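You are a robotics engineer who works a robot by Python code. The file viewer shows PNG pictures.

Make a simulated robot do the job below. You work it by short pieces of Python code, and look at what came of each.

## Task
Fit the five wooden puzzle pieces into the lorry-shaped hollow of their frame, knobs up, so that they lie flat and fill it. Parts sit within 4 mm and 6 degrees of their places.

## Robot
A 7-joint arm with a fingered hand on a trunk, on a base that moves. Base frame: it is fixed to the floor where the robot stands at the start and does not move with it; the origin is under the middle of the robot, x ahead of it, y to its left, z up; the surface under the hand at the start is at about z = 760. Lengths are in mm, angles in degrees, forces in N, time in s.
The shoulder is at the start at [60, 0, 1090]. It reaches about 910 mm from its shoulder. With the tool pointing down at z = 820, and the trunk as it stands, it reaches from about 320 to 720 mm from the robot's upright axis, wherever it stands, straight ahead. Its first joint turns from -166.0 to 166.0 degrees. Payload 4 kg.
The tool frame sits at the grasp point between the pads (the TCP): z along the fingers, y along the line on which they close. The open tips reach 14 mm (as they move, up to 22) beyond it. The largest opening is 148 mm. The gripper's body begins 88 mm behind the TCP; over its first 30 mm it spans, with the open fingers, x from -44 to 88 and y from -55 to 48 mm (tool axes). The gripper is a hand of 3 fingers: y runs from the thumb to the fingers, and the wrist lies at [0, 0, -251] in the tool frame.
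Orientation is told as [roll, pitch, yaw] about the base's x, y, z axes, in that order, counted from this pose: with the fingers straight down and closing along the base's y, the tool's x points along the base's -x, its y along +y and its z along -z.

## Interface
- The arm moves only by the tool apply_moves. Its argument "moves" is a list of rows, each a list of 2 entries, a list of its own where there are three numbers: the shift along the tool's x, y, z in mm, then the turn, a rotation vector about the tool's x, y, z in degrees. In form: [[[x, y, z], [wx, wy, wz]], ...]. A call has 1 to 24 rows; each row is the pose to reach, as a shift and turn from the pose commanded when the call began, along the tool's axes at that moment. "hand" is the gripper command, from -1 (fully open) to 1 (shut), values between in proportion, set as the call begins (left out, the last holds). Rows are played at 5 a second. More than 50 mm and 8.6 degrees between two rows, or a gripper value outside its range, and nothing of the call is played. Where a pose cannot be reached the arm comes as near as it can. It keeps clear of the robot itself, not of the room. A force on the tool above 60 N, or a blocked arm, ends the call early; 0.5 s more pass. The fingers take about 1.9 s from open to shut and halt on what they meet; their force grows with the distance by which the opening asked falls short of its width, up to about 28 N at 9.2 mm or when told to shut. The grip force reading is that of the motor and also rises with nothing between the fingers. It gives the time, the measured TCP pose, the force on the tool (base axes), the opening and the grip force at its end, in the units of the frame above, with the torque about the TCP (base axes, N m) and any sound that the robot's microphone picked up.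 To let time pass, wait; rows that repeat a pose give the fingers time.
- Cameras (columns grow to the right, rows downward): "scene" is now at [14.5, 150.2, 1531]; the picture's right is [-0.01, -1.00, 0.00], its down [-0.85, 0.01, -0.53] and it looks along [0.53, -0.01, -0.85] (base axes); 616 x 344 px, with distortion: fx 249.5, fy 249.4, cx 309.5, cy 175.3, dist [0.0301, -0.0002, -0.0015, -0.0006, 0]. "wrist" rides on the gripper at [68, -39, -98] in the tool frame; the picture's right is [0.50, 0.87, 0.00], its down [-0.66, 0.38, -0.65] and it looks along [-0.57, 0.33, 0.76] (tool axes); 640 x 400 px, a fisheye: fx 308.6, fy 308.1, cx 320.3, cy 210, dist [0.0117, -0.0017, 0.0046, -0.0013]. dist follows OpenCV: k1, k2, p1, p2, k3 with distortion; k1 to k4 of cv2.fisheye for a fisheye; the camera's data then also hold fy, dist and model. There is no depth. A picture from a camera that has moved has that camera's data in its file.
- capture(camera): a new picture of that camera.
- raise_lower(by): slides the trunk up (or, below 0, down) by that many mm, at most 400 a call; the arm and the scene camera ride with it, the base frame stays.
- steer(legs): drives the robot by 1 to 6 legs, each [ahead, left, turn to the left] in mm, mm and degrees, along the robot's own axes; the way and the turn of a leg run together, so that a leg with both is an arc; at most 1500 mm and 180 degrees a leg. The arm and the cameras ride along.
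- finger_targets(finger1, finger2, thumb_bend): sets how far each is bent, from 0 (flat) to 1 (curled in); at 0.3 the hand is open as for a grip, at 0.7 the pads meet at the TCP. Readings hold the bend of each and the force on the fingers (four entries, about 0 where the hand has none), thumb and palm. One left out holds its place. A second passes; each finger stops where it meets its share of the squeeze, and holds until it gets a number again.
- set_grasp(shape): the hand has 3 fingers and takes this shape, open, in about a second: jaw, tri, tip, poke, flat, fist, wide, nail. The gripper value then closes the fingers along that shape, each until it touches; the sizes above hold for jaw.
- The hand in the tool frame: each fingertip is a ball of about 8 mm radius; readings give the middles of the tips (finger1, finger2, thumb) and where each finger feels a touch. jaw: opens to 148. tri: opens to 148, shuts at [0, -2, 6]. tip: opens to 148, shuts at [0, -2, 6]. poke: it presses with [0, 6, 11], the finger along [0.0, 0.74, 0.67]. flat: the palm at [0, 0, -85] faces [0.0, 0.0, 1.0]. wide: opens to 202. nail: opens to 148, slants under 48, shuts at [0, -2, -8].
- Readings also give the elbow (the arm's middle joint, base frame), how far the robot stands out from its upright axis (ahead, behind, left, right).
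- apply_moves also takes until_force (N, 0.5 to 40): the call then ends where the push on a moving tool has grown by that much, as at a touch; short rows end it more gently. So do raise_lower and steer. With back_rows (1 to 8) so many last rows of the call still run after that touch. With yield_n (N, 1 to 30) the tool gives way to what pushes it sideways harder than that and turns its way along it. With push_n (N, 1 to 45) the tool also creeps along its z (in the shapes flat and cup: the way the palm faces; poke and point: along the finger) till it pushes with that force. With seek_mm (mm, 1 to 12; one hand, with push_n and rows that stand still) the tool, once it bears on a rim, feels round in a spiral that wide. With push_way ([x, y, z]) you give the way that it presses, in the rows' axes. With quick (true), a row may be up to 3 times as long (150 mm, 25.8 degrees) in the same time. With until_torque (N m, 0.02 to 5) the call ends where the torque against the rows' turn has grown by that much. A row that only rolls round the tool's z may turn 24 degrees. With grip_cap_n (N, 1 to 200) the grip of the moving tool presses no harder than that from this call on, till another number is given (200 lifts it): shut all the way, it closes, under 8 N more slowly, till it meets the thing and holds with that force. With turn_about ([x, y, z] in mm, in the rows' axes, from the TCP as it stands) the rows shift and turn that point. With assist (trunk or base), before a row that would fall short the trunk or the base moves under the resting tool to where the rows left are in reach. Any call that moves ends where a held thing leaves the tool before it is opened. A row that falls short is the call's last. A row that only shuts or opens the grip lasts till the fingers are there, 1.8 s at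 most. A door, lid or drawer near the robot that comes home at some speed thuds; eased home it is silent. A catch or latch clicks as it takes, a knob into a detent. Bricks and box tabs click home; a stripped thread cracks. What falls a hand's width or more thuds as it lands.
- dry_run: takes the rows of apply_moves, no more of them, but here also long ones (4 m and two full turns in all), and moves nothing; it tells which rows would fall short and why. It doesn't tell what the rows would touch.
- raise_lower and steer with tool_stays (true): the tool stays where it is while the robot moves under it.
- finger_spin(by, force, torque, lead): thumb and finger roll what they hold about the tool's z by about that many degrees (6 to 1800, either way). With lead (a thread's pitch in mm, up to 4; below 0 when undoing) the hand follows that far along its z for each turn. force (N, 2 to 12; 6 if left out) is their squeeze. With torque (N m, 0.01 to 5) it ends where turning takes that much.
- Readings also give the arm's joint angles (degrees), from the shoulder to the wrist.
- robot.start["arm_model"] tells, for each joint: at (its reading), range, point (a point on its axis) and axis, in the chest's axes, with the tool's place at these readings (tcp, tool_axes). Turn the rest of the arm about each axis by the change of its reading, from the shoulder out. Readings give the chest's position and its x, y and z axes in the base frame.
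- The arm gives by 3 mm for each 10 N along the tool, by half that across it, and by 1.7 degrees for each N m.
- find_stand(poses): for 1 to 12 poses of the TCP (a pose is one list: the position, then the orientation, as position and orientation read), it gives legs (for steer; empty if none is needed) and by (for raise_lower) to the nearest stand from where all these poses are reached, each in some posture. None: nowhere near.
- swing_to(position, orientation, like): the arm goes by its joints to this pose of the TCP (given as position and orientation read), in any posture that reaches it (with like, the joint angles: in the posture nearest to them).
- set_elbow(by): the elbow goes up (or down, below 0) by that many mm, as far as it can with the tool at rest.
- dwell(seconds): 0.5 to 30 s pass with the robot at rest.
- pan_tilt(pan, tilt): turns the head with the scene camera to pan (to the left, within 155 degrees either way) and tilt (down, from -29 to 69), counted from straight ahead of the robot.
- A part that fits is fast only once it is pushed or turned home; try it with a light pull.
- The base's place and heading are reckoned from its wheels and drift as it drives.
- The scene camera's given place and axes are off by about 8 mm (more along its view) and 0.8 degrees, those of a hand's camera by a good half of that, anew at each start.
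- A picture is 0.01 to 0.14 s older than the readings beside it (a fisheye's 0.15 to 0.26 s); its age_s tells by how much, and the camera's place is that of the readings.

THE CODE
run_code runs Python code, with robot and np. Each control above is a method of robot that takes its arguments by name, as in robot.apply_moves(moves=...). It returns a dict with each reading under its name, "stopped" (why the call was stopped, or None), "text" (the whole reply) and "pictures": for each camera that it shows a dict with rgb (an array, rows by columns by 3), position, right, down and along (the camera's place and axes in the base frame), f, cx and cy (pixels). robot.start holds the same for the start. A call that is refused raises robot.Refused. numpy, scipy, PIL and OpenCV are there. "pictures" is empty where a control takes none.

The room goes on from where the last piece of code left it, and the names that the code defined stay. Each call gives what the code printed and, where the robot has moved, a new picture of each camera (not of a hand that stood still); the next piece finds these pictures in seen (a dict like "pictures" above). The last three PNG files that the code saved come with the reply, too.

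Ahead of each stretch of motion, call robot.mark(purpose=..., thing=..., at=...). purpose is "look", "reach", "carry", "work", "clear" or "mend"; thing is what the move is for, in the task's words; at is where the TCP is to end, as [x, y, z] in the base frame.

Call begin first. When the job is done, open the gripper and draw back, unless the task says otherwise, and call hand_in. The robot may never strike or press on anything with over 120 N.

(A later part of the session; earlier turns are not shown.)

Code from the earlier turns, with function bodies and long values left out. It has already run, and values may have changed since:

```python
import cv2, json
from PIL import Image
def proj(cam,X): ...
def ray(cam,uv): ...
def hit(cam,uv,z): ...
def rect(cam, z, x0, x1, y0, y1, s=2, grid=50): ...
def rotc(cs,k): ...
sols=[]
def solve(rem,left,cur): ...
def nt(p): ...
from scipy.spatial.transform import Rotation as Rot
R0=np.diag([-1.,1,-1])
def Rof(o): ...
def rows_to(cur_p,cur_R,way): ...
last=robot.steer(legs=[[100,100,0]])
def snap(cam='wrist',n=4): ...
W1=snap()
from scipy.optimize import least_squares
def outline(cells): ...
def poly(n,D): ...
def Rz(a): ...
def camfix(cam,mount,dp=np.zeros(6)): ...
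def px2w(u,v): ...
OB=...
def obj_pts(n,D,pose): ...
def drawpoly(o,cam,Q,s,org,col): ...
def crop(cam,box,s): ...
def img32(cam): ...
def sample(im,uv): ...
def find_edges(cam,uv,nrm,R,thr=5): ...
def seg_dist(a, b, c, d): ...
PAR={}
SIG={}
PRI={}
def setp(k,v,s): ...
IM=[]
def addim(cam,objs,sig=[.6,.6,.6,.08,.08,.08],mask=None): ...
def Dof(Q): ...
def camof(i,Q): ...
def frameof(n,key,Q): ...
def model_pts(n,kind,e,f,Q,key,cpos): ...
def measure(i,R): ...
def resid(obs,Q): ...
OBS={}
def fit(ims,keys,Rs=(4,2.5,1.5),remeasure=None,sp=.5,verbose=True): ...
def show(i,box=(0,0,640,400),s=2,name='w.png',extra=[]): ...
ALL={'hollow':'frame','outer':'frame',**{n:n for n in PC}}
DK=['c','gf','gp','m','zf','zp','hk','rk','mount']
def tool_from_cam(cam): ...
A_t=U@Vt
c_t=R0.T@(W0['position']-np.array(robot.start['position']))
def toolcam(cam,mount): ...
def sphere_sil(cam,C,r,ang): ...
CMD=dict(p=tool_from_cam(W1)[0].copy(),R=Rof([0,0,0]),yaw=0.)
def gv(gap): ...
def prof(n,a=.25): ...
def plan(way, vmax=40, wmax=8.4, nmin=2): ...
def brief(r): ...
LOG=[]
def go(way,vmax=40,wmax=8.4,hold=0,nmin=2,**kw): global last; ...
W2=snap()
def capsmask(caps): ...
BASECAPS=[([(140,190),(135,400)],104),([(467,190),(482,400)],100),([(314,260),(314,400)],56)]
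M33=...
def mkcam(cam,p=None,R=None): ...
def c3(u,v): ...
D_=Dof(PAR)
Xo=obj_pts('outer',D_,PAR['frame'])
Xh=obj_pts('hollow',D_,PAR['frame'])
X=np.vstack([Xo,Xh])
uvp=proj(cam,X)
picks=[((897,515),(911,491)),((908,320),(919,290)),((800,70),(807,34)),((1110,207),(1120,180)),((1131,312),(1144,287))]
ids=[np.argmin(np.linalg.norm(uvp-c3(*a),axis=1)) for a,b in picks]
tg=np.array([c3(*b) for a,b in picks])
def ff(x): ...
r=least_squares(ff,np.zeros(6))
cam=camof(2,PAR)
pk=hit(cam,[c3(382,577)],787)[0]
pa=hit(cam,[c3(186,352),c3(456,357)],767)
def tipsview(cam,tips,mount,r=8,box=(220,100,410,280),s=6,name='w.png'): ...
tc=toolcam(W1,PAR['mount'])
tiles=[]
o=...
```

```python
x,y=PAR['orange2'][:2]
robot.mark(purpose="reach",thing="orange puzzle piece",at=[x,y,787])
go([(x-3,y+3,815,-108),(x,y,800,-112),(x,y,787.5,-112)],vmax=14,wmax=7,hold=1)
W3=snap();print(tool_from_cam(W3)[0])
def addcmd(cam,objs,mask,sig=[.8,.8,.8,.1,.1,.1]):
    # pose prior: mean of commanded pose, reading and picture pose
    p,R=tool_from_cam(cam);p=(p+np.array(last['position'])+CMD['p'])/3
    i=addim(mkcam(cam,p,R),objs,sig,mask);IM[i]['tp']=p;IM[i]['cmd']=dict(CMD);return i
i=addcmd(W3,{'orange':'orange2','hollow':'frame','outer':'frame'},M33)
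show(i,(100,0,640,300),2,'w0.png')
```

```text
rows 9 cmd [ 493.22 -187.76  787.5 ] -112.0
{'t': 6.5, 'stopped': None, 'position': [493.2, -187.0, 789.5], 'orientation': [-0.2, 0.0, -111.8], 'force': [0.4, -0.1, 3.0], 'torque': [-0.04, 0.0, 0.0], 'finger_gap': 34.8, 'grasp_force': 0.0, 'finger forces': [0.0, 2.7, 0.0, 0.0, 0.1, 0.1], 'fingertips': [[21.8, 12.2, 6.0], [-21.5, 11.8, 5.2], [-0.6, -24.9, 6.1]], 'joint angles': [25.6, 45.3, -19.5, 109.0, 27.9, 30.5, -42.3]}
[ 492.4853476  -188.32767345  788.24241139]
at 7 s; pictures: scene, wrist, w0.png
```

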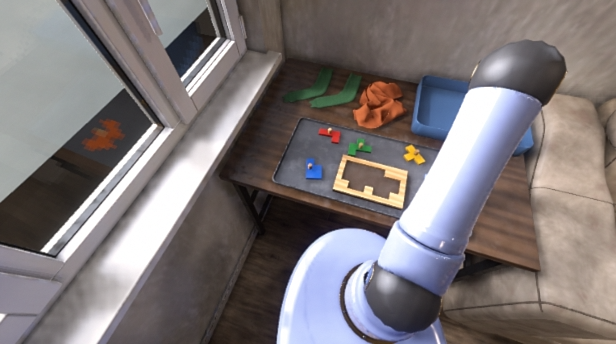

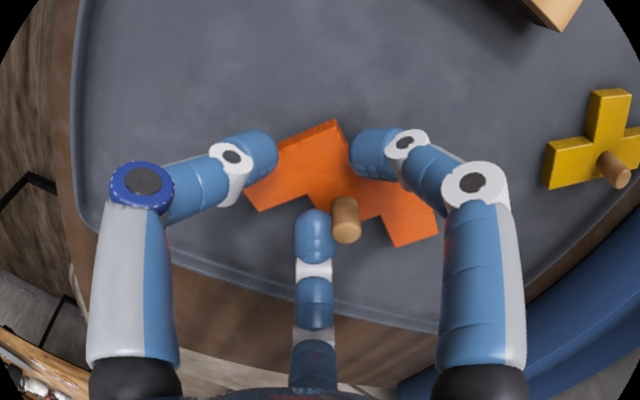

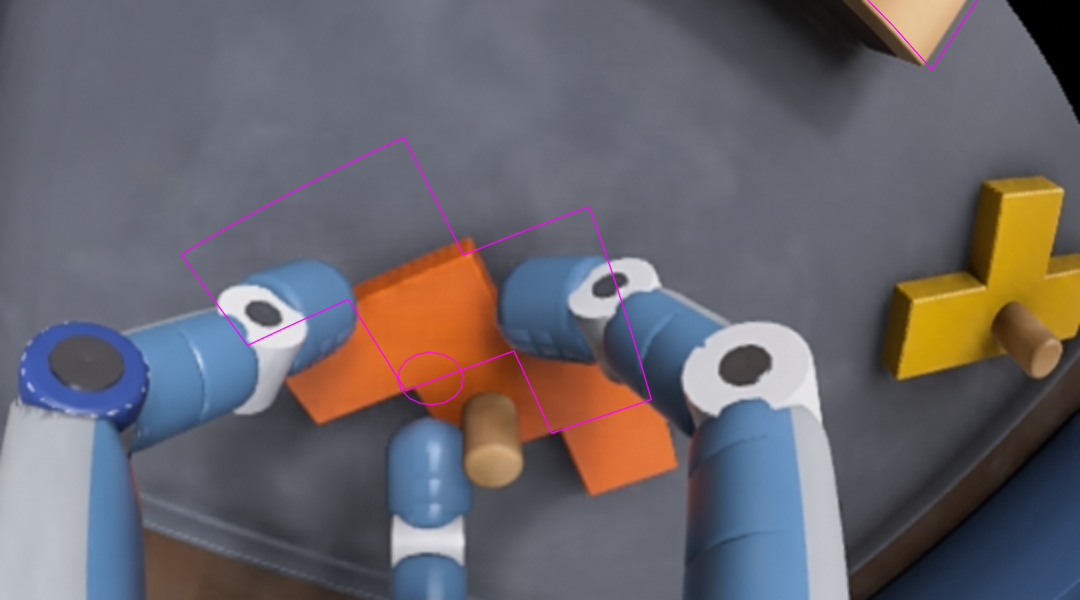

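```python
print(last['text'])
Wn=snap(n=2);print(np.abs(Wn['f32']-W3['f32']).mean(), np.abs(Wn['f32']-W3['f32'])[110:260,240:450].max())
Image.fromarray(crop(W3,(220,95,460,275),6)).save('w.png')
IM[3]['objs']={'hollow':'frame','outer':'frame','yellow':'yellow'}
show(3,(400,0,640,240),4,'w0.png')
```

```text
t: 6.5
position: [493.2, -187.0, 789.5]
orientation: [-0.2, 0.0, -111.8]
force: [0.4, -0.1, 3.0]
torque: [-0.04, 0.0, 0.0]
finger_gap: 34.8
grasp_force: 0.0
shape: jaw
bend: [0.61, 0.61, 0.61]
finger forces: [0.0, 2.7, 0.0, 0.0, 0.1, 0.1]
fingertips: [[21.8, 12.2, 6.0], [-21.5, 11.8, 5.2], [-0.6, -24.9, 6.1]]
touch: [-, [-18.7, 13.8, 14.8], -]
joint angles: [25.6, 45.3, -19.5, 109.0, 27.9, 30.5, -42.3]
elbow: [394.0, -25.9, 1299.2]
joints allow a turn about the tool's z of: [240.0, -200.0]
trunk travel left (down, up): [-525.0, 65.0]
robot x, y, heading: [100.8, 103.4, -0.2]
stands out: [448.0, 351.0, 329.0, 355.0]
chest position: [101.9, 102.2, 1089.6]
chest axes: [[1.0, 0.0003, 0.0001], [-0.0003, 1.0, -0.0001], [-0.0001, 0.0001, 1.0]]
head pan, tilt: [-0.6, 58.0]
1.5110147 5.5
at 7 s; pictures: w.png, w0.png
```

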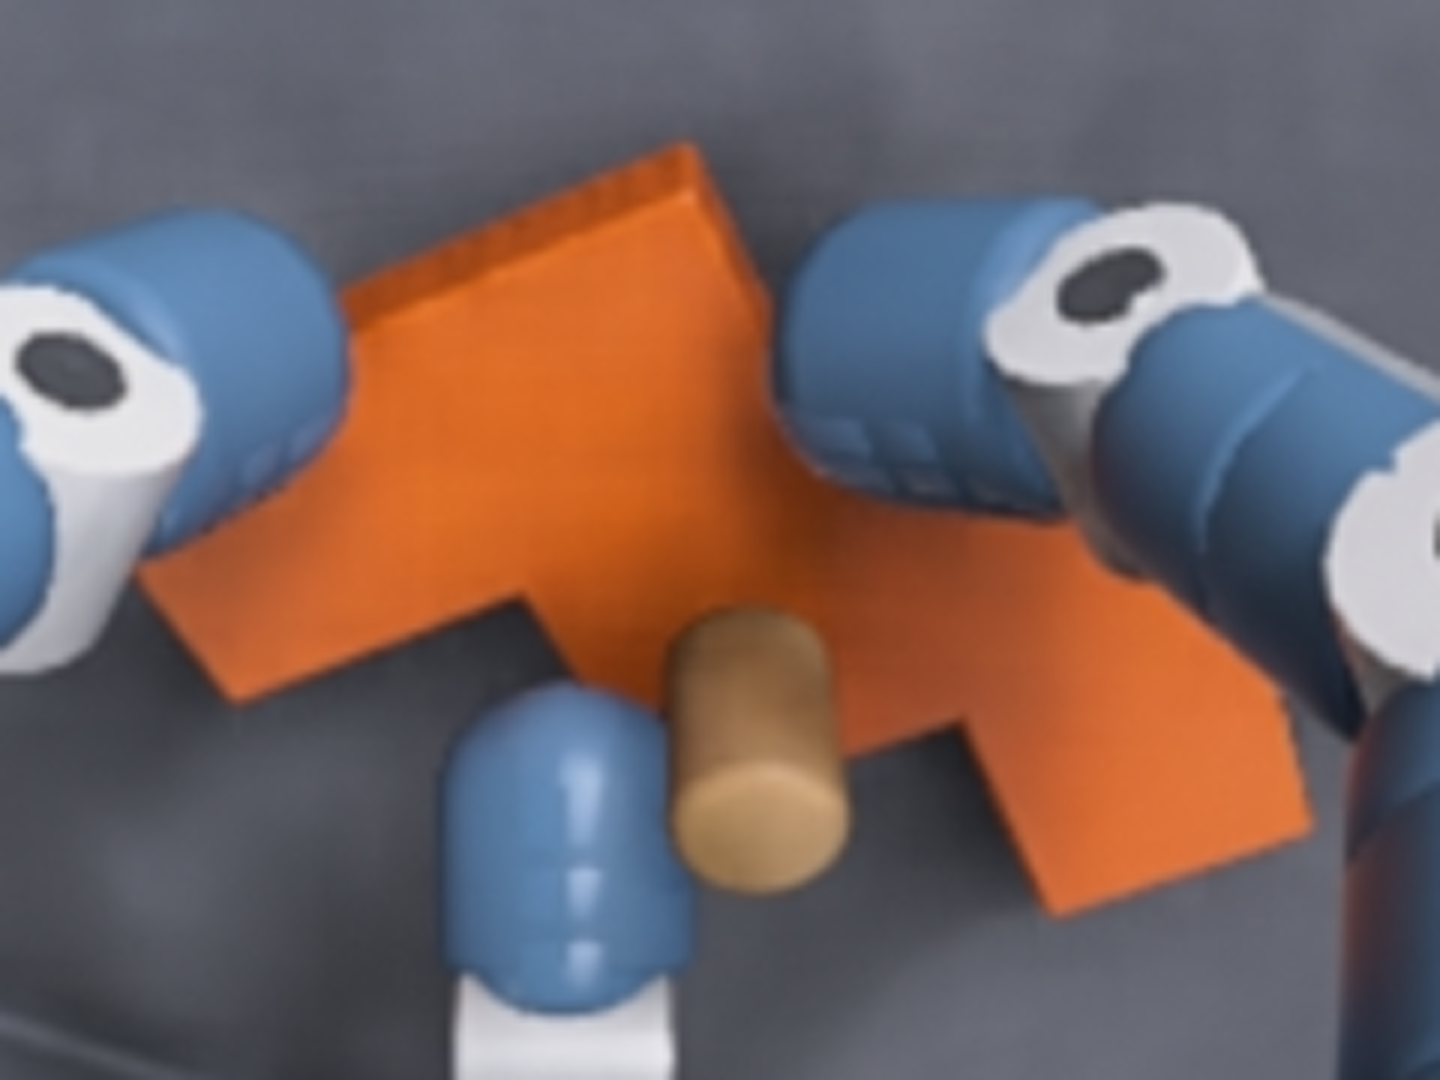

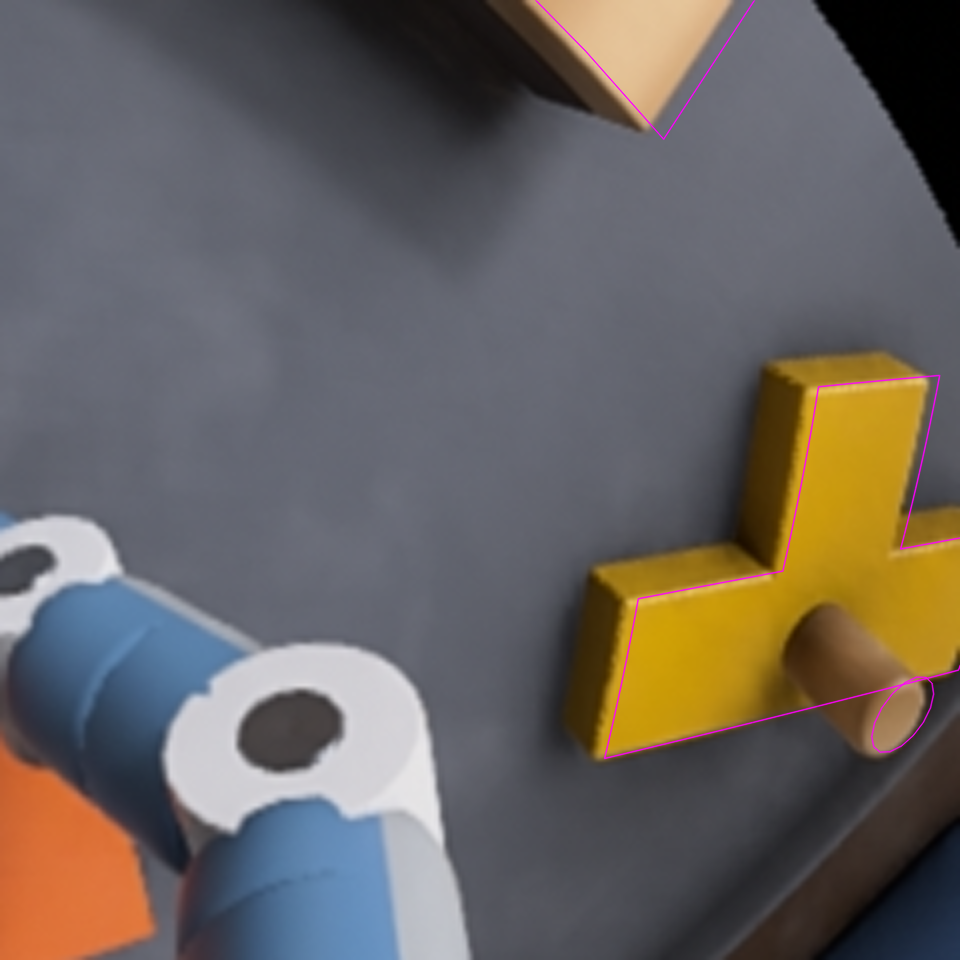

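```python
fit([3],['im3'],Rs=(5,3),verbose=False)
fit([0,1,2,3],DK+list(OB)+['orange2','im0','im1','im2','im3'],Rs=(2,1.5),remeasure=[3])
cam=camof(3,PAR)
def c6(u,v): return [220+(u+.5)/6-.5,95+(v+.5)/6-.5]
q=poly('orange',Dof(PAR));print(q.round(1))
pts=np.array([c6(692,192),c6(238,705),c6(525,596),c6(963,718),c6(1057,915),c6(1313,828)])
for z in(767,773): print(z,hit(cam,pts,z).round(1).tolist())
print(hit(cam,[c6(761,826)],787))
```

```text
n 1622 mad 0.11
c [28.25] +- [0.14]
gf [0.46] +- [0.07]
gp [0.43] +- [0.04]
m [18.32] +- [0.13]
zf [779.82] +- [2.95]
zp [767.95] +- [2.95]
hk [19.82] +- [0.17]
rk [6.64] +- [0.09]
mount [ 4.19  2.02  2.19  0.14 -0.23 -0.11] +- [0.82 1.9  2.16 0.07 0.22 0.25]
frame [543.95  34.14 -18.08] +- [1.44 1.33 0.33]
red [766.43 165.26 -12.95] +- [2.63 2.6  0.58]
green [693.5   52.15 -11.86] +- [1.94 1.95 0.45]
yellow [ 660.74 -149.83   23.67] +- [1.39 1.5  0.37]
blue [600.45 244.13  -2.31] +- [2.56 2.27 0.51]
orange [ 462.69 -150.52   30.54] +- [0.78 0.77 0.36]
orange2 [ 491.87 -186.89   32.89] +- [0.88 0.85 0.36]
im0 [ 0.86 -0.86 -0.56  0.08 -0.03  0.02] +- [1.17 1.17 0.73 0.06 0.06 0.07]
im1 [-0.17  0.77  0.22  0.   -0.   -0.02] +- [0.92 0.92 0.73 0.06 0.06 0.06]
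im2 [-1.17 -0.74  0.31  0.02  0.14 -0.06] +- [0.62 0.64 0.61 0.08 0.07 0.07]
im3 [ 0.79  0.03 -0.    0.02 -0.    0.08] +- [0.68 0.69 0.69 0.09 0.09 0.08]
[[-41.9  14.6]
 [-13.7  14.6]
 [-13.7 -13.7]
 [ 14.6 -13.7]
 [ 14.6 -41.9]
 [ 41.9 -41.9]
 [ 41.9  13.7]
 [ 13.7  13.7]
 [ 13.7  41.9]
 [-41.9  41.9]]
767 [[500.5, -167.5, 767.0], [469.7, -220.4, 767.0], [493.1, -205.0, 767.0], [532.3, -212.7, 767.0], [548.5, -236.1, 767.0], [570.3, -221.3, 767.0]]
773 [[499.8, -164.7, 773.0], [470.6, -215.1, 773.0], [492.8, -200.4, 773.0], [530.0, -207.7, 773.0], [545.5, -229.9, 773.0], [566.1, -215.9, 773.0]]
[[ 512.29988383 -208.87127934  787.        ]]
at 7 s; pictures: none, as the robot has not moved
```

```python
setp('orange3',[512.3,-208.9,33.5,768,0,0],[50,50,20,20,20,20])
M35=M33.copy()
IM[3]['objs']['orange']='orange3'
fit([3],['orange3'],Rs=(6,4,2,1.5))
show(3,(220,95,460,275),5,'w0.png')
Rr,T=frameof('orange','orange3',PAR);p,R=tool_from_cam(IM[3]['cam']);p=p+PAR['im3'][:3]
print('tool',p);Xt=(np.c_[q,0*q[:,0]]@Rr.T+T-p)@R;print(Xt.round(1));print('knob',(T-p)@R)
# same for view 2
setp('orange2b',[*PAR['orange2'],768,0,0],[50,50,20,20,20,20]);IM[2]['objs']['orange']='orange2b';fit([2],['orange2b'],Rs=(2,1.5));IM[2]['objs']['orange']='orange2';OBS[2]=measure(2,1.5)
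```

```text
n 128 mad 0.134
orange3 [ 5.1234e+02 -2.0921e+02  3.3770e+01  7.6728e+02  6.3000e-01 -5.2000e-01] +- [0.08 0.2  0.15 0.25 0.35 0.21]
tool [ 493.75867628 -187.66068771  788.41031612]
[[-39.5 -10.3  21.6]
 [-16.2   5.6  21.2]
 [-32.1  28.9  21.2]
 [ -8.8  44.9  20.8]
 [-24.7  68.2  20.8]
 [ -2.1  83.6  20.5]
 [ 29.2  37.7  20.4]
 [  5.9  21.8  20.8]
 [ 21.9  -1.6  20.8]
 [-24.1 -32.9  21.6]]
knob [-13.10912343  25.33923916  21.02331711]
n 242 mad 0.11
orange2b [ 4.9201e+02 -1.8707e+02  3.2930e+01  7.6768e+02 -5.3000e-01  3.0000e-02] +- [0.17 0.21 0.15 0.4  0.4  0.29]
at 7 s; pictures: w0.png
```

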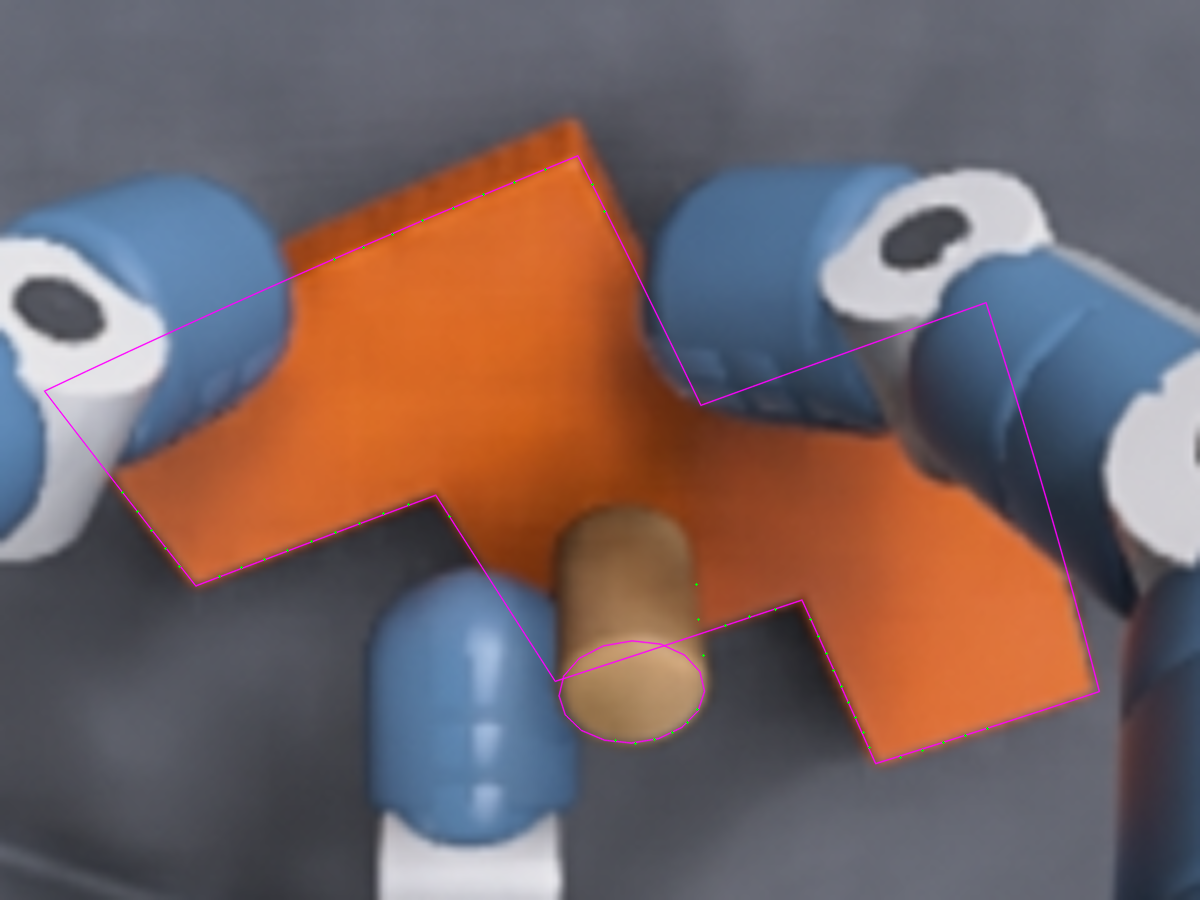

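```python
print(W3['age_s'],Wn['age_s'])
last=robot.dwell(seconds=0.6);print(last['text'])
W4=snap();print(tool_from_cam(W4)[0],W4['age_s'])
d=np.abs(W4['f32']-W3['f32']).mean(2);print(d.mean(),d[110:260,240:450].max())
Image.fromarray(np.vstack([crop(W4,(200,95,640,275),3),cv2.resize(np.clip(d[95:275,200:640]*6,0,255).astype(np.uint8)[...,None].repeat(3,2),None,fx=3,fy=3)])).save('w.png')
```

```text
0.229 0.229
t: 7.1
position: [492.0, -186.1, 787.4]
orientation: [-0.1, -0.1, -111.9]
force: [-0.3, -1.6, 1.9]
mean force: [-0.17, -0.37, 2.45]
torque: [-0.04, -0.01, -0.03]
finger_gap: 34.7
grasp_force: 0.0
shape: jaw
bend: [0.61, 0.61, 0.61]
finger forces: [0.1, 2.4, 0.1, 0.1, 0.0, 0.0]
fingertips: [[21.8, 12.2, 6.0], [-21.8, 12.0, 6.2], [-0.6, -24.9, 6.1]]
touch: [-, [-18.2, 14.2, 14.9], -]
joint angles: [25.4, 45.2, -19.5, 109.3, 27.9, 30.2, -42.2]
elbow: [394.4, -24.1, 1301.4]
trunk travel left (down, up): [-525.0, 65.0]
robot x, y, heading: [100.8, 103.4, -0.2]
stands out: [448.0, 351.0, 329.0, 355.0]
chest position: [101.9, 102.2, 1089.5]
chest axes: [[1.0, 0.0003, 0.0001], [-0.0003, 1.0, -0.0001], [-0.0001, 0.0001, 1.0]]
head pan, tilt: [-0.6, 58.0]
[ 494.18669574 -187.10928208  788.44889929] 0.232
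3.37772 68.5
at 7 s; pictures: scene, wrist, w.png
```

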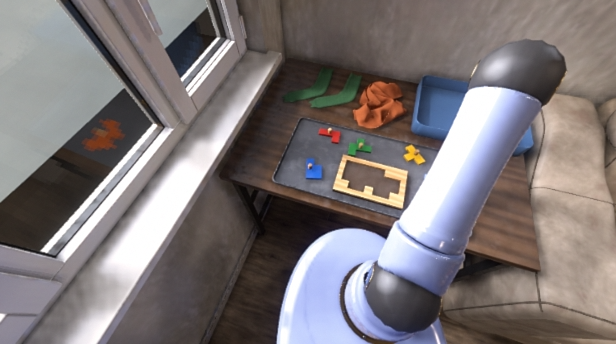

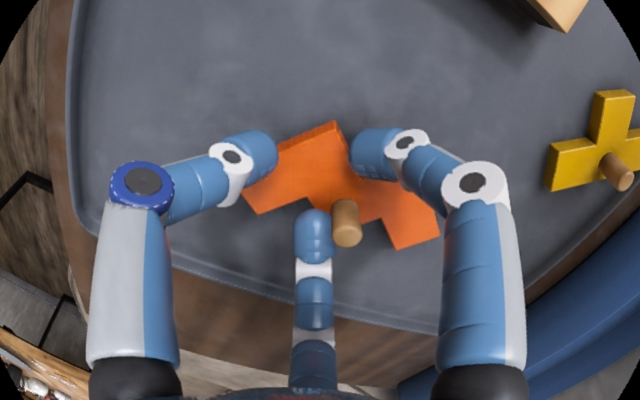

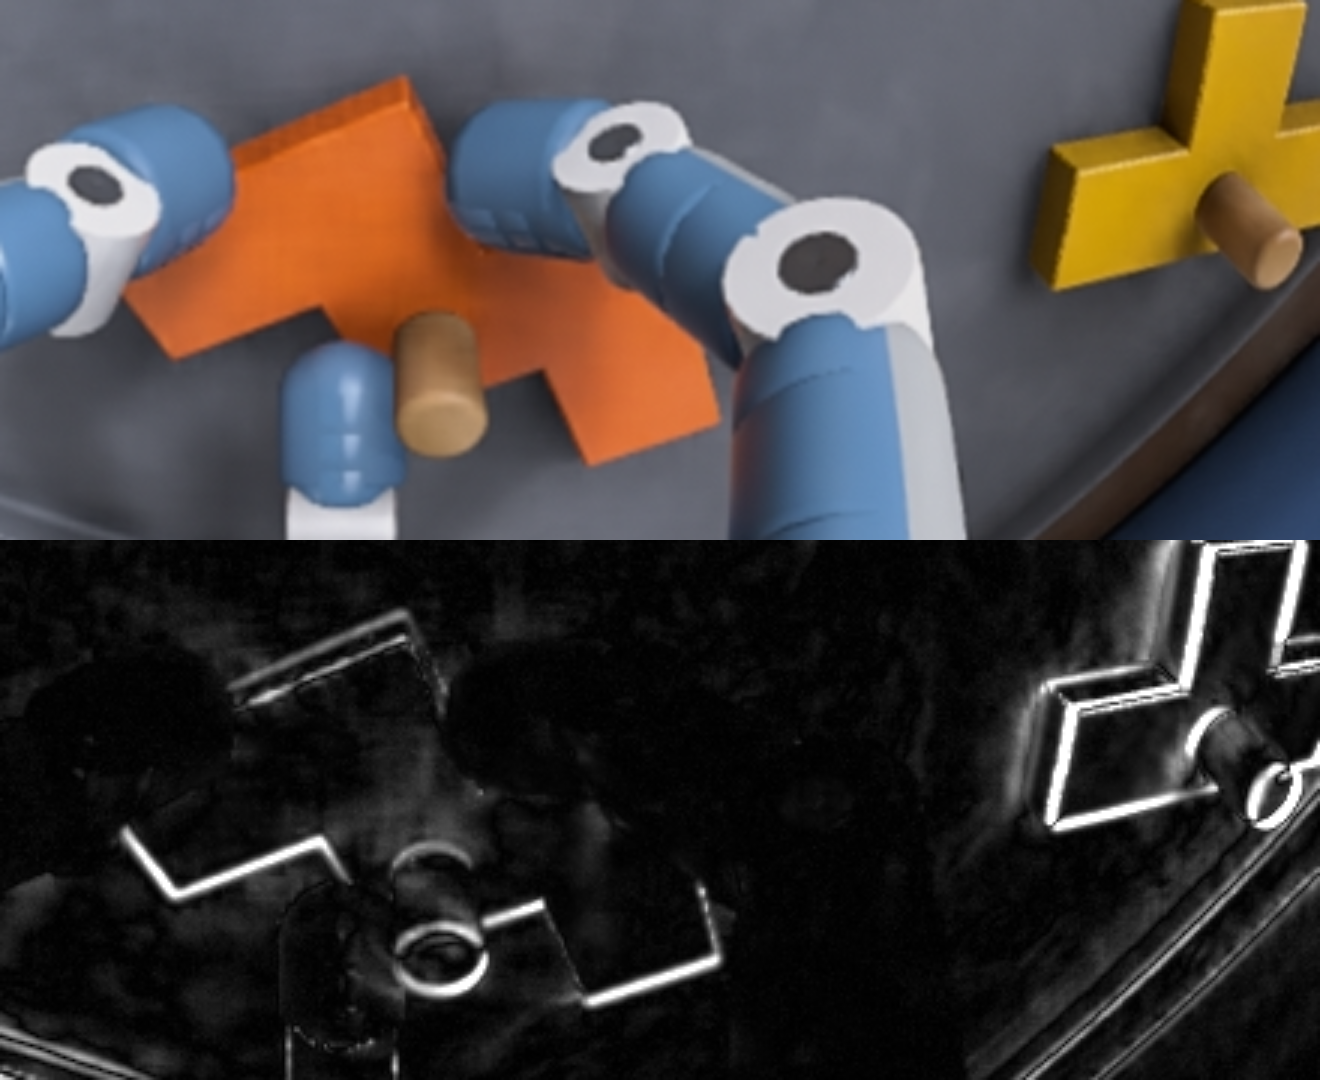

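```python
i=addcmd(W4,{'orange':'orange4','hollow':'frame','outer':'frame','yellow':'yellow'},M33)
setp('orange4',PAR['orange3'][:3],[50,50,20]);PAR['im4']=PAR['im3'].copy()
IM[3]['objs']['orange']='orange4'
SIG['im1'][:]=[3,3,.8,.1,.1,.3];SIG['im2'][:]=[2,2,5,.2,.2,1.5];SIG['im3'][:]=[1.5,1.5,4,.2,.2,.5]
PAR['im4'][2]-=1
fit([4],['im4'],Rs=(5,3),verbose=False)
fit([0,1,2,3,4],DK+list(OB)+['orange2','orange4']+['im%d'%j for j in range(5)],Rs=(2,1.5),remeasure=[3,4])
def toolpose(i):
    c=camof(i,PAR);A=np.array([c['right'],c['down'],c['along']]).T
    A=A@Rot.from_rotvec(PAR['mount'][3:],degrees=True).as_matrix().T
    p=c['position']-A@PAR['mount'][:3];R=A@A_t.T;return p-R@c_t,R
p,R=toolpose(4);Rr,T=frameof('orange','orange4',PAR);print(p,'knob',(T-p)@R,A_t@PAR['mount'][:3])
tipsview(W4,last['fingertips'],PAR['mount'])
```

```text
n 1795 mad 0.111
c [28.14] +- [0.13]
gf [0.42] +- [0.07]
gp [0.49] +- [0.03]
m [18.19] +- [0.12]
zf [781.32] +- [2.96]
zp [769.59] +- [2.95]
hk [19.66] +- [0.14]
rk [6.7] +- [0.07]
mount [ 3.7   1.83  2.44  0.1  -0.16 -0.23] +- [1.31 2.05 2.27 0.07 0.22 0.26]
frame [542.86  34.29 -18.1 ] +- [1.92 1.71 0.35]
red [764.35 164.73 -12.97] +- [2.97 2.86 0.59]
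green [691.67  52.13 -11.88] +- [2.28 2.26 0.46]
yellow [ 659.02 -148.84   23.86] +- [1.66 1.83 0.37]
blue [599.12 243.2   -2.3 ] +- [3.01 2.52 0.53]
orange [ 461.88 -149.49   30.52] +- [1.28 1.26 0.38]
orange2 [ 490.8  -185.77   32.88] +- [1.3  1.29 0.38]
orange4 [ 511.17 -208.31   33.76] +- [1.33 1.34 0.36]
im0 [ 0.49  0.96 -0.57  0.09 -0.01 -0.13] +- [1.95 1.95 0.69 0.06 0.06 0.12]
im1 [-1.03  2.06  0.35  0.01  0.01 -0.17] +- [1.93 1.91 0.65 0.06 0.07 0.12]
im2 [-1.36  0.22  1.64  0.09  0.18 -0.21] +- [0.8  0.85 0.72 0.11 0.09 0.13]
im3 [0.42 0.64 2.21 0.04 0.2  0.08] +- [0.7  0.72 0.78 0.12 0.09 0.11]
im4 [ 0.14 -0.44 -0.16  0.02  0.07  0.03] +- [0.68 0.68 0.76 0.08 0.07 0.09]
[ 493.18824873 -187.39421306  787.59142189] knob [-12.70162855  24.48720046  18.00151902] [-0.72248777  4.69265076  0.64616305]
at 7 s; pictures: w.png
```

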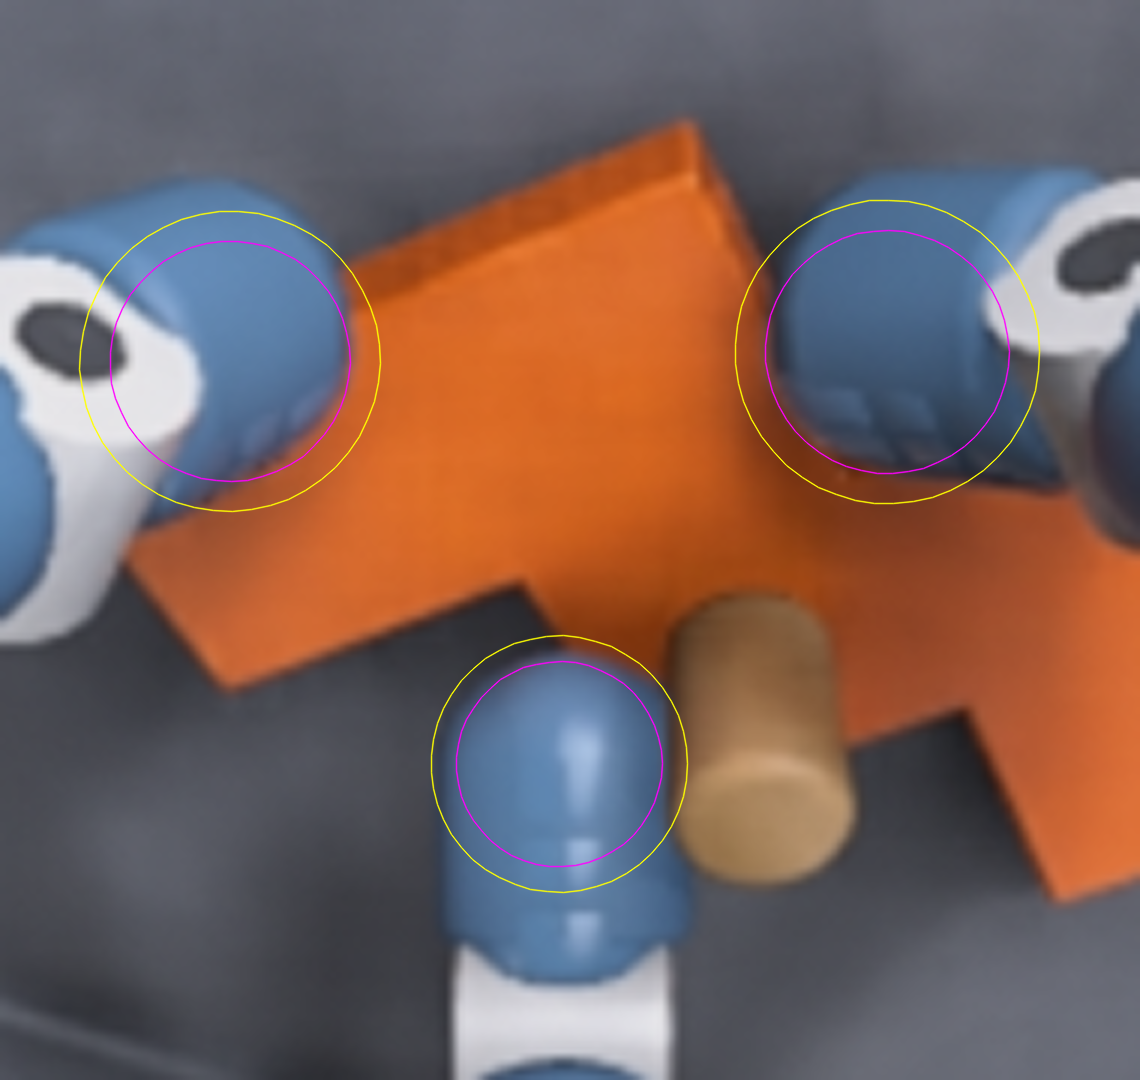

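```python
def camfix(cam,mount,dp=np.zeros(6)):
    A=np.array([cam['right'],cam['down'],cam['along']]).T
    U,_,Vt=np.linalg.svd(A);A=U@Vt
    p=np.asarray(cam['position'])+A@A_t.T@mount[:3]+dp[:3]
    A=Rot.from_rotvec(dp[3:],degrees=True).as_matrix()@A@Rot.from_rotvec(mount[3:],degrees=True).as_matrix()
    c=dict(cam);c.update(position=p,right=A[:,0],down=A[:,1],along=A[:,2]);return c
def toolpose(i):
    p,R=tool_from_cam(IM[i]['cam']);dp=PAR['im%d'%i];c=camof(i,PAR)
    R=Rot.from_rotvec(dp[3:],degrees=True).as_matrix()@R
    return c['position']-R@(c_t+PAR['mount'][:3]),R
PAR['mount'][:3]=A_t@PAR['mount'][:3];PRI['mount'][2]=-1.7;SIG['mount'][2]=.2
KEYS=DK+list(OB)+['orange2','orange4']
fit(range(5),KEYS+['im%d'%j for j in range(5)],Rs=(1.5,),remeasure=[],verbose=False)
print({k:PAR[k].round(2) for k in DK+['orange4']})
p,R=toolpose(4);Rr,T=frameof('orange','orange4',PAR);kt=(T-p)@R;print(p,kt)
def at(k,z): return (*(CMD['p']+CMD['R']@np.array([kt[0]-k[0],kt[1]-k[1],0]))[:2],z,-112)
way=[at(kt,791),at((-4,20),792),at((0,9),792),at((0,0),792)]
robot.mark(purpose="mend",thing="orange puzzle piece",at=list(way[-1][:3]))
go(way,vmax=5,hold=3)
W5=snap();i=addcmd(W5,{'orange':'orange4','yellow':'yellow'},M33)
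show(i,(100,0,640,300),2,'w0.png')
```

```text
{'c': array([28.14]), 'gf': array([0.42]), 'gp': array([0.49]), 'm': array([18.2]), 'zf': array([783.59]), 'zp': array([771.86]), 'hk': array([19.67]), 'rk': array([6.7]), 'mount': array([-0.71,  4.7 , -1.7 ,  0.1 , -0.16, -0.23]), 'orange4': array([ 511.19, -208.32,   33.76])}
[ 493.18216357 -187.39625754  787.55386749] [-12.70469407  24.50978271  15.69262767]
rows 12 cmd [ 511.18 -208.72  792.  ] -112.0
{'t': 9.7, 'stopped': None, 'position': [510.4, -207.4, 792.2], 'orientation': [-0.1, 0.0, -111.8], 'force': [0.0, -0.1, 0.0], 'torque': [0.01, -0.01, 0.02], 'finger_gap': 34.3, 'grasp_force': 0.1, 'finger forces': [0.0, 0.1, 0.0, 0.0, 0.1, 0.0], 'fingertips': [[21.8, 12.2, 6.0], [-21.6, 13.1, 6.6], [-0.6, -24.9, 6.1]], 'joint angles': [26.1, 47.6, -20.3, 102.8, 26.8, 34.5, -40.9]}
at 10 s; pictures: scene, wrist, w0.png
```

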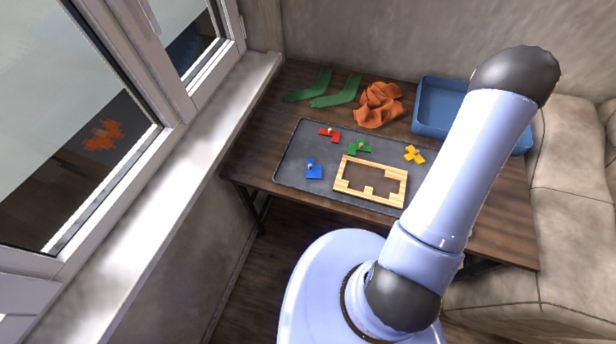

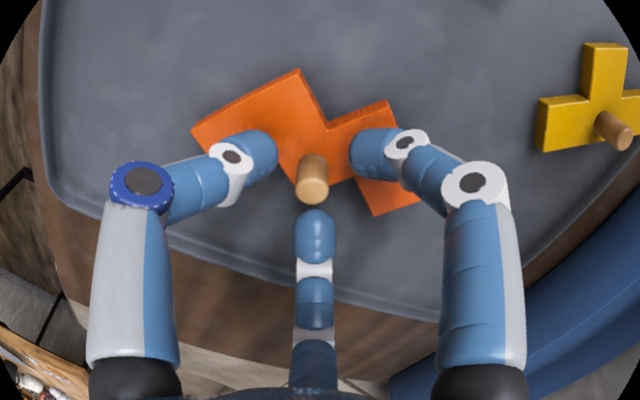

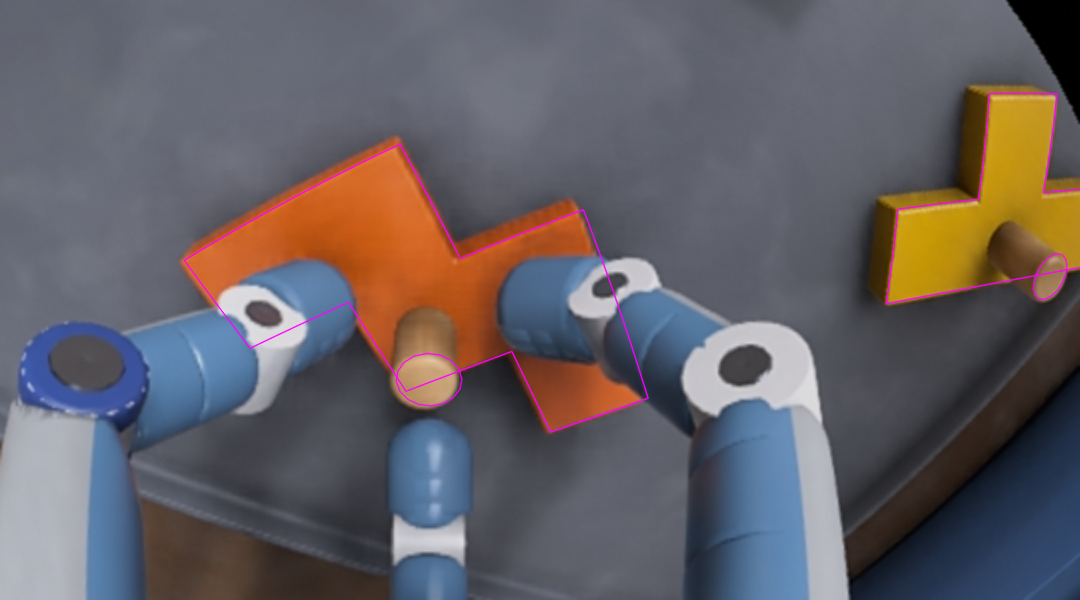

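```python
fit([5],['im5'],Rs=(3,1.5),verbose=False)
p,R=toolpose(5);Rr,T=frameof('orange','orange4',PAR);print((T-p)@R)
robot.mark(purpose="reach",thing="orange puzzle piece",at=CMD['p'].tolist())
Z=[[0,0,0],[0,0,0]]
last=robot.apply_moves(moves=[Z]*3,hand=1,grip_cap_n=14);print(last['text'])
W6=snap()
Image.fromarray(crop(W6,(160,50,480,290),4)).save('w.png')
```

```text
[-0.93812902 -0.03233452 19.55617454]
t: 11.4
position: [510.3, -207.4, 792.0]
orientation: [-0.1, 0.0, -111.8]
force: [-0.4, 0.3, 0.4]
mean force: [-0.16, 0.07, 0.19]
torque: [-0.03, -0.03, -0.01]
finger_gap: 10.6
grasp_force: 9.4
shape: jaw
bend: [0.67, 0.68, 0.67]
finger forces: [8.7, 8.5, 0.1, 0.0, 8.2, 0.0]
fingertips: [[11.3, 6.8, 4.3], [-10.5, 5.9, 4.5], [-0.6, -12.2, 6.7]]
touch: [[6.6, 3.3, 4.6], [-5.0, 2.5, 4.7], [0.7, -6.4, 5.1]]
joint angles: [26.1, 47.6, -20.3, 102.8, 26.8, 34.5, -40.9]
elbow: [398.9, -28.2, 1289.1]
joints allow a turn about the tool's z of: [240.0, -200.0]
trunk travel left (down, up): [-525.0, 65.0]
robot x, y, heading: [100.8, 103.4, -0.2]
stands out: [462.0, 351.0, 329.0, 366.0]
chest position: [102.0, 102.1, 1089.5]
chest axes: [[1.0, 0.0003, -0.0001], [-0.0003, 1.0, 0.0], [0.0001, 0.0, 1.0]]
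head pan, tilt: [-0.6, 58.0]
at 11 s; pictures: scene, wrist, w.png
```

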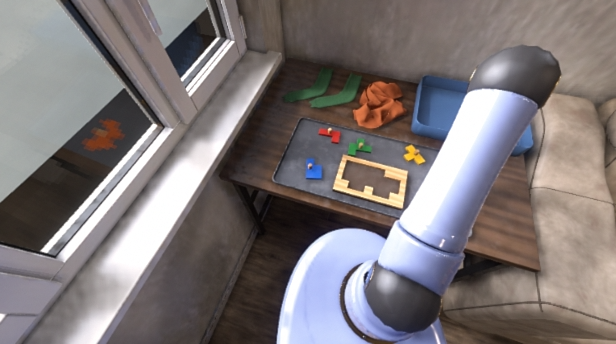

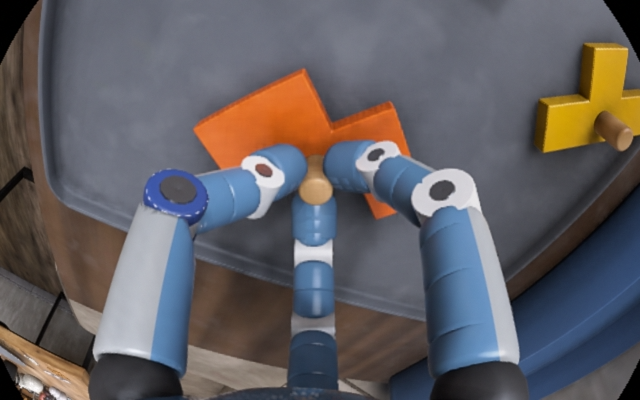

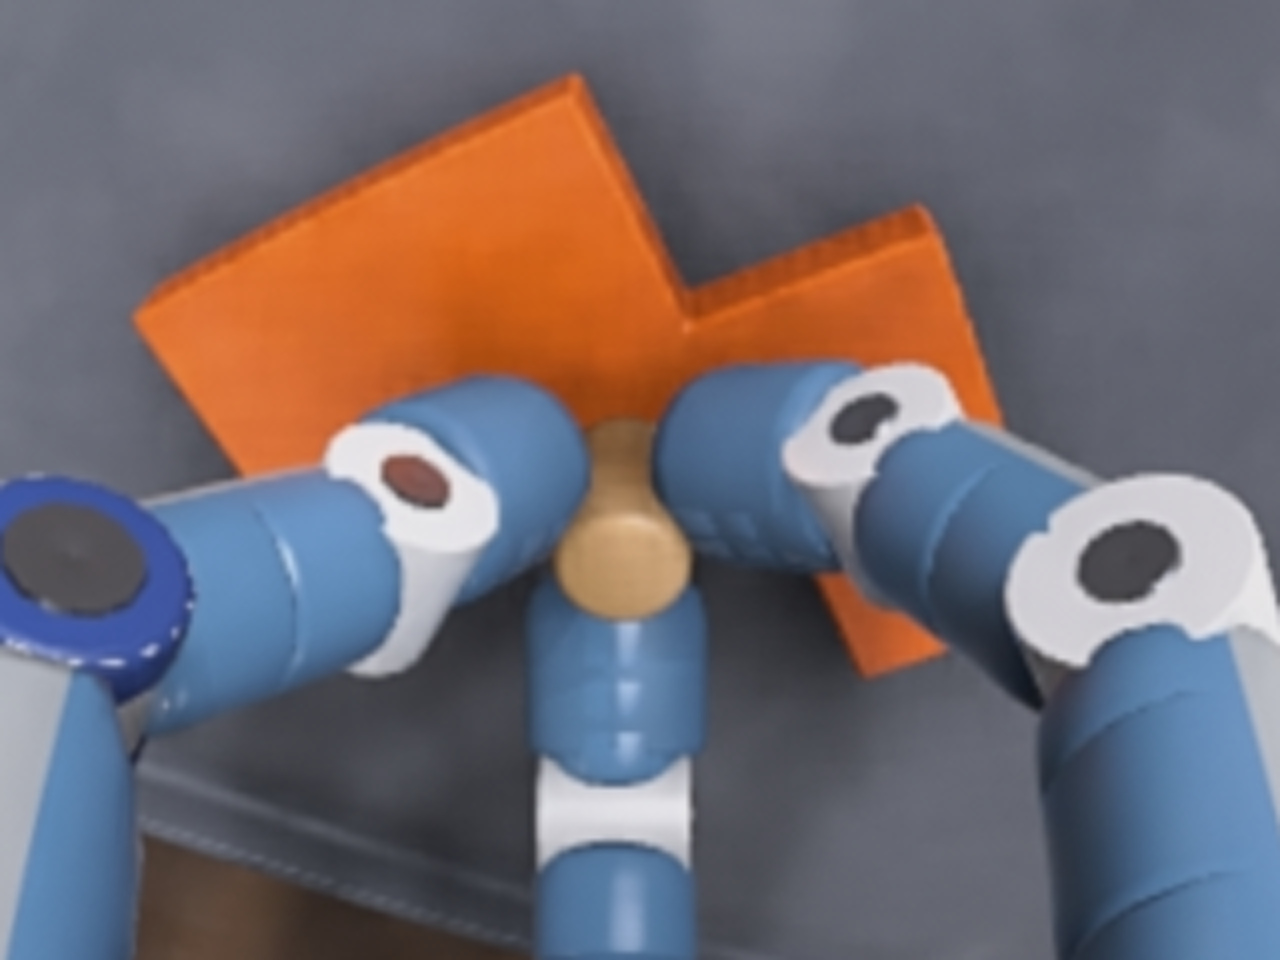

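```python
MG=capsmask([([(175,195),(140,360),(135,400)],84),([(445,195),(472,360),(480,400)],90),([(314,205),(314,400)],54),
 ([(185,200),(262,176),(284,167)],54),([(255,185),(252,205)],36),([(435,195),(378,165),(347,165)],56),([(316,165),(316,190)],44)])
SOL=sols[0]
def target(n,d=(0,0,0)):
    k,(r,c)=SOL[n];f=PAR['frame'];cc=PAR['c'][0]
    T=Rz(f[2])@np.array([-(r-1.5)*cc+d[0],-(c-3)*cc+d[1],0])+[f[0],f[1],PAR['zf'][0]]
    return Rz(f[2]+90*k+d[2]),T
def yaw_tilt(R,near):
    M=R@R0.T;z=M[:,2];ax=np.cross([0,0,1.],z);tl=ax*np.degrees(np.arcsin(np.linalg.norm(ax)))/max(np.linalg.norm(ax),1e-12)
    M2=Rot.from_rotvec(tl,degrees=True).as_matrix().T@M;y=np.degrees(np.arctan2(M2[1,0],M2[0,0]))
    return near+(y-near+180)%360-180,tl
CMD['tilt']=np.zeros(3)
def Ryt(y,tl): return Rot.from_rotvec(tl,degrees=True).as_matrix()@Rof([0,0,y])
def go(way,vmax=40,wmax=8.4,hold=0,nmin=2,tilt=None,dry=False,**kw):
    global last
    q=plan(way,vmax,wmax,nmin);tilt=CMD['tilt'] if tilt is None else np.asarray(tilt,float)
    tl=[CMD['tilt']+(tilt-CMD['tilt'])*(j+1)/len(q) for j in range(len(q))]
    ps=[(w[:3],Ryt(w[3],t_)) for w,t_ in zip(q,tl)];hold=min(hold,24-len(ps));ps+=ps[-1:]*hold
    rows=rows_to(CMD['p'],CMD['R'],ps)
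    if dry: print(len(rows),robot.dry_run(moves=rows)['text']);return q
    last=robot.apply_moves(moves=rows,**kw)
    CMD.update(p=q[-1,:3].copy(),yaw=float(q[-1,3]),R=ps[-1][1],tilt=tilt)
    if last['stopped']:
        print(last['text']);CMD['p']=np.array(last['position'],float)
    LOG.append((dict(CMD),{k:v for k,v in last.items() if k!='pictures'}))
    print('rows',len(rows),'cmd',CMD['p'].round(2),round(CMD['yaw'],2),tilt.round(2));brief(last)
    return last
def inhand(i,n,key):
    p,R=toolpose(i);Rr,T=frameof(n,key,PAR);return R.T@Rr,R.T@(T-p)
def tool_for(Rp,Tp,ih):
    R=Rp@ih[0].T;return Tp-R@ih[1],R
i=addcmd(W6,{'yellow':'yellow'},MG);fit([i],['im%d'%i],Rs=(3,1.5),verbose=False)
setp('h6',[*PAR['orange4'],PAR['zp'][0],0,0],[5,5,5,1,1,1]);IM[i]['objs']['orange']='h6'
fit([i],['h6'],Rs=(5,3,1.5));show(i,(160,50,480,290),4,'w0.png')
IH=inhand(i,'orange','h6');print(IH[1])
pt,Rt=tool_for(*target('orange'),IH);yw,tl=yaw_tilt(Rt,15);print(pt,yw,tl)
p0=CMD['p']
way=[(p0[0],p0[1]+1,812,-112),(p0[0],p0[1]+35,838,-88),(pt[0],pt[1]-22,836,yw-14),(pt[0],pt[1],pt[2]+11,yw)]
q_=go(way,vmax=22,hold=3,dry=True);print(q_.round(1))
```

```text
n 116 mad 0.131
h6 [ 5.1225e+02 -2.0789e+02  3.2910e+01  7.7287e+02 -7.9000e-01 -4.2000e-01] +- [0.05 0.09 0.1  0.16 0.32 0.2 ]
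[-0.14991922  1.30705935 18.60465926]
[512.37821987 -15.73866312 802.21626842] 17.159373448174563 [-1.05472574  0.33863362  0.        ]
22 every row is in reach
fingertips at the last pose, as now bent (base frame): [[498.0, -11.0, 809.0], [520.0, -6.0, 809.0], [515.0, -26.0, 808.0]]
[[ 5.112e+02 -2.086e+02  7.994e+02 -1.120e+02]
 [ 5.112e+02 -2.070e+02  8.151e+02 -1.117e+02]
 [ 5.112e+02 -1.962e+02  8.287e+02 -1.043e+02]
 [ 5.112e+02 -1.852e+02  8.352e+02 -9.620e+01]
 [ 5.112e+02 -1.740e+02  8.380e+02 -8.820e+01]
 [ 5.112e+02 -1.623e+02  8.380e+02 -8.010e+01]
 [ 5.113e+02 -1.506e+02  8.380e+02 -7.210e+01]
 [ 5.114e+02 -1.388e+02  8.379e+02 -6.400e+01]
 [ 5.115e+02 -1.269e+02  8.378e+02 -5.600e+01]
 [ 5.117e+02 -1.150e+02  8.377e+02 -4.790e+01]
 [ 5.118e+02 -1.030e+02  8.376e+02 -3.990e+01]
 [ 5.120e+02 -9.100e+01  8.374e+02 -3.180e+01]
 [ 5.121e+02 -7.890e+01  8.372e+02 -2.380e+01]
 [ 5.122e+02 -6.670e+01  8.369e+02 -1.580e+01]
 [ 5.123e+02 -5.440e+01  8.366e+02 -7.700e+00]
 [ 5.124e+02 -4.210e+01  8.362e+02  3.000e-01]
 [ 5.124e+02 -2.960e+01  8.310e+02  8.400e+00]
 [ 5.124e+02 -2.020e+01  8.189e+02  1.430e+01]
 [ 5.124e+02 -1.570e+01  8.132e+02  1.720e+01]]
at 11 s; pictures: scene, wrist, w0.png
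```

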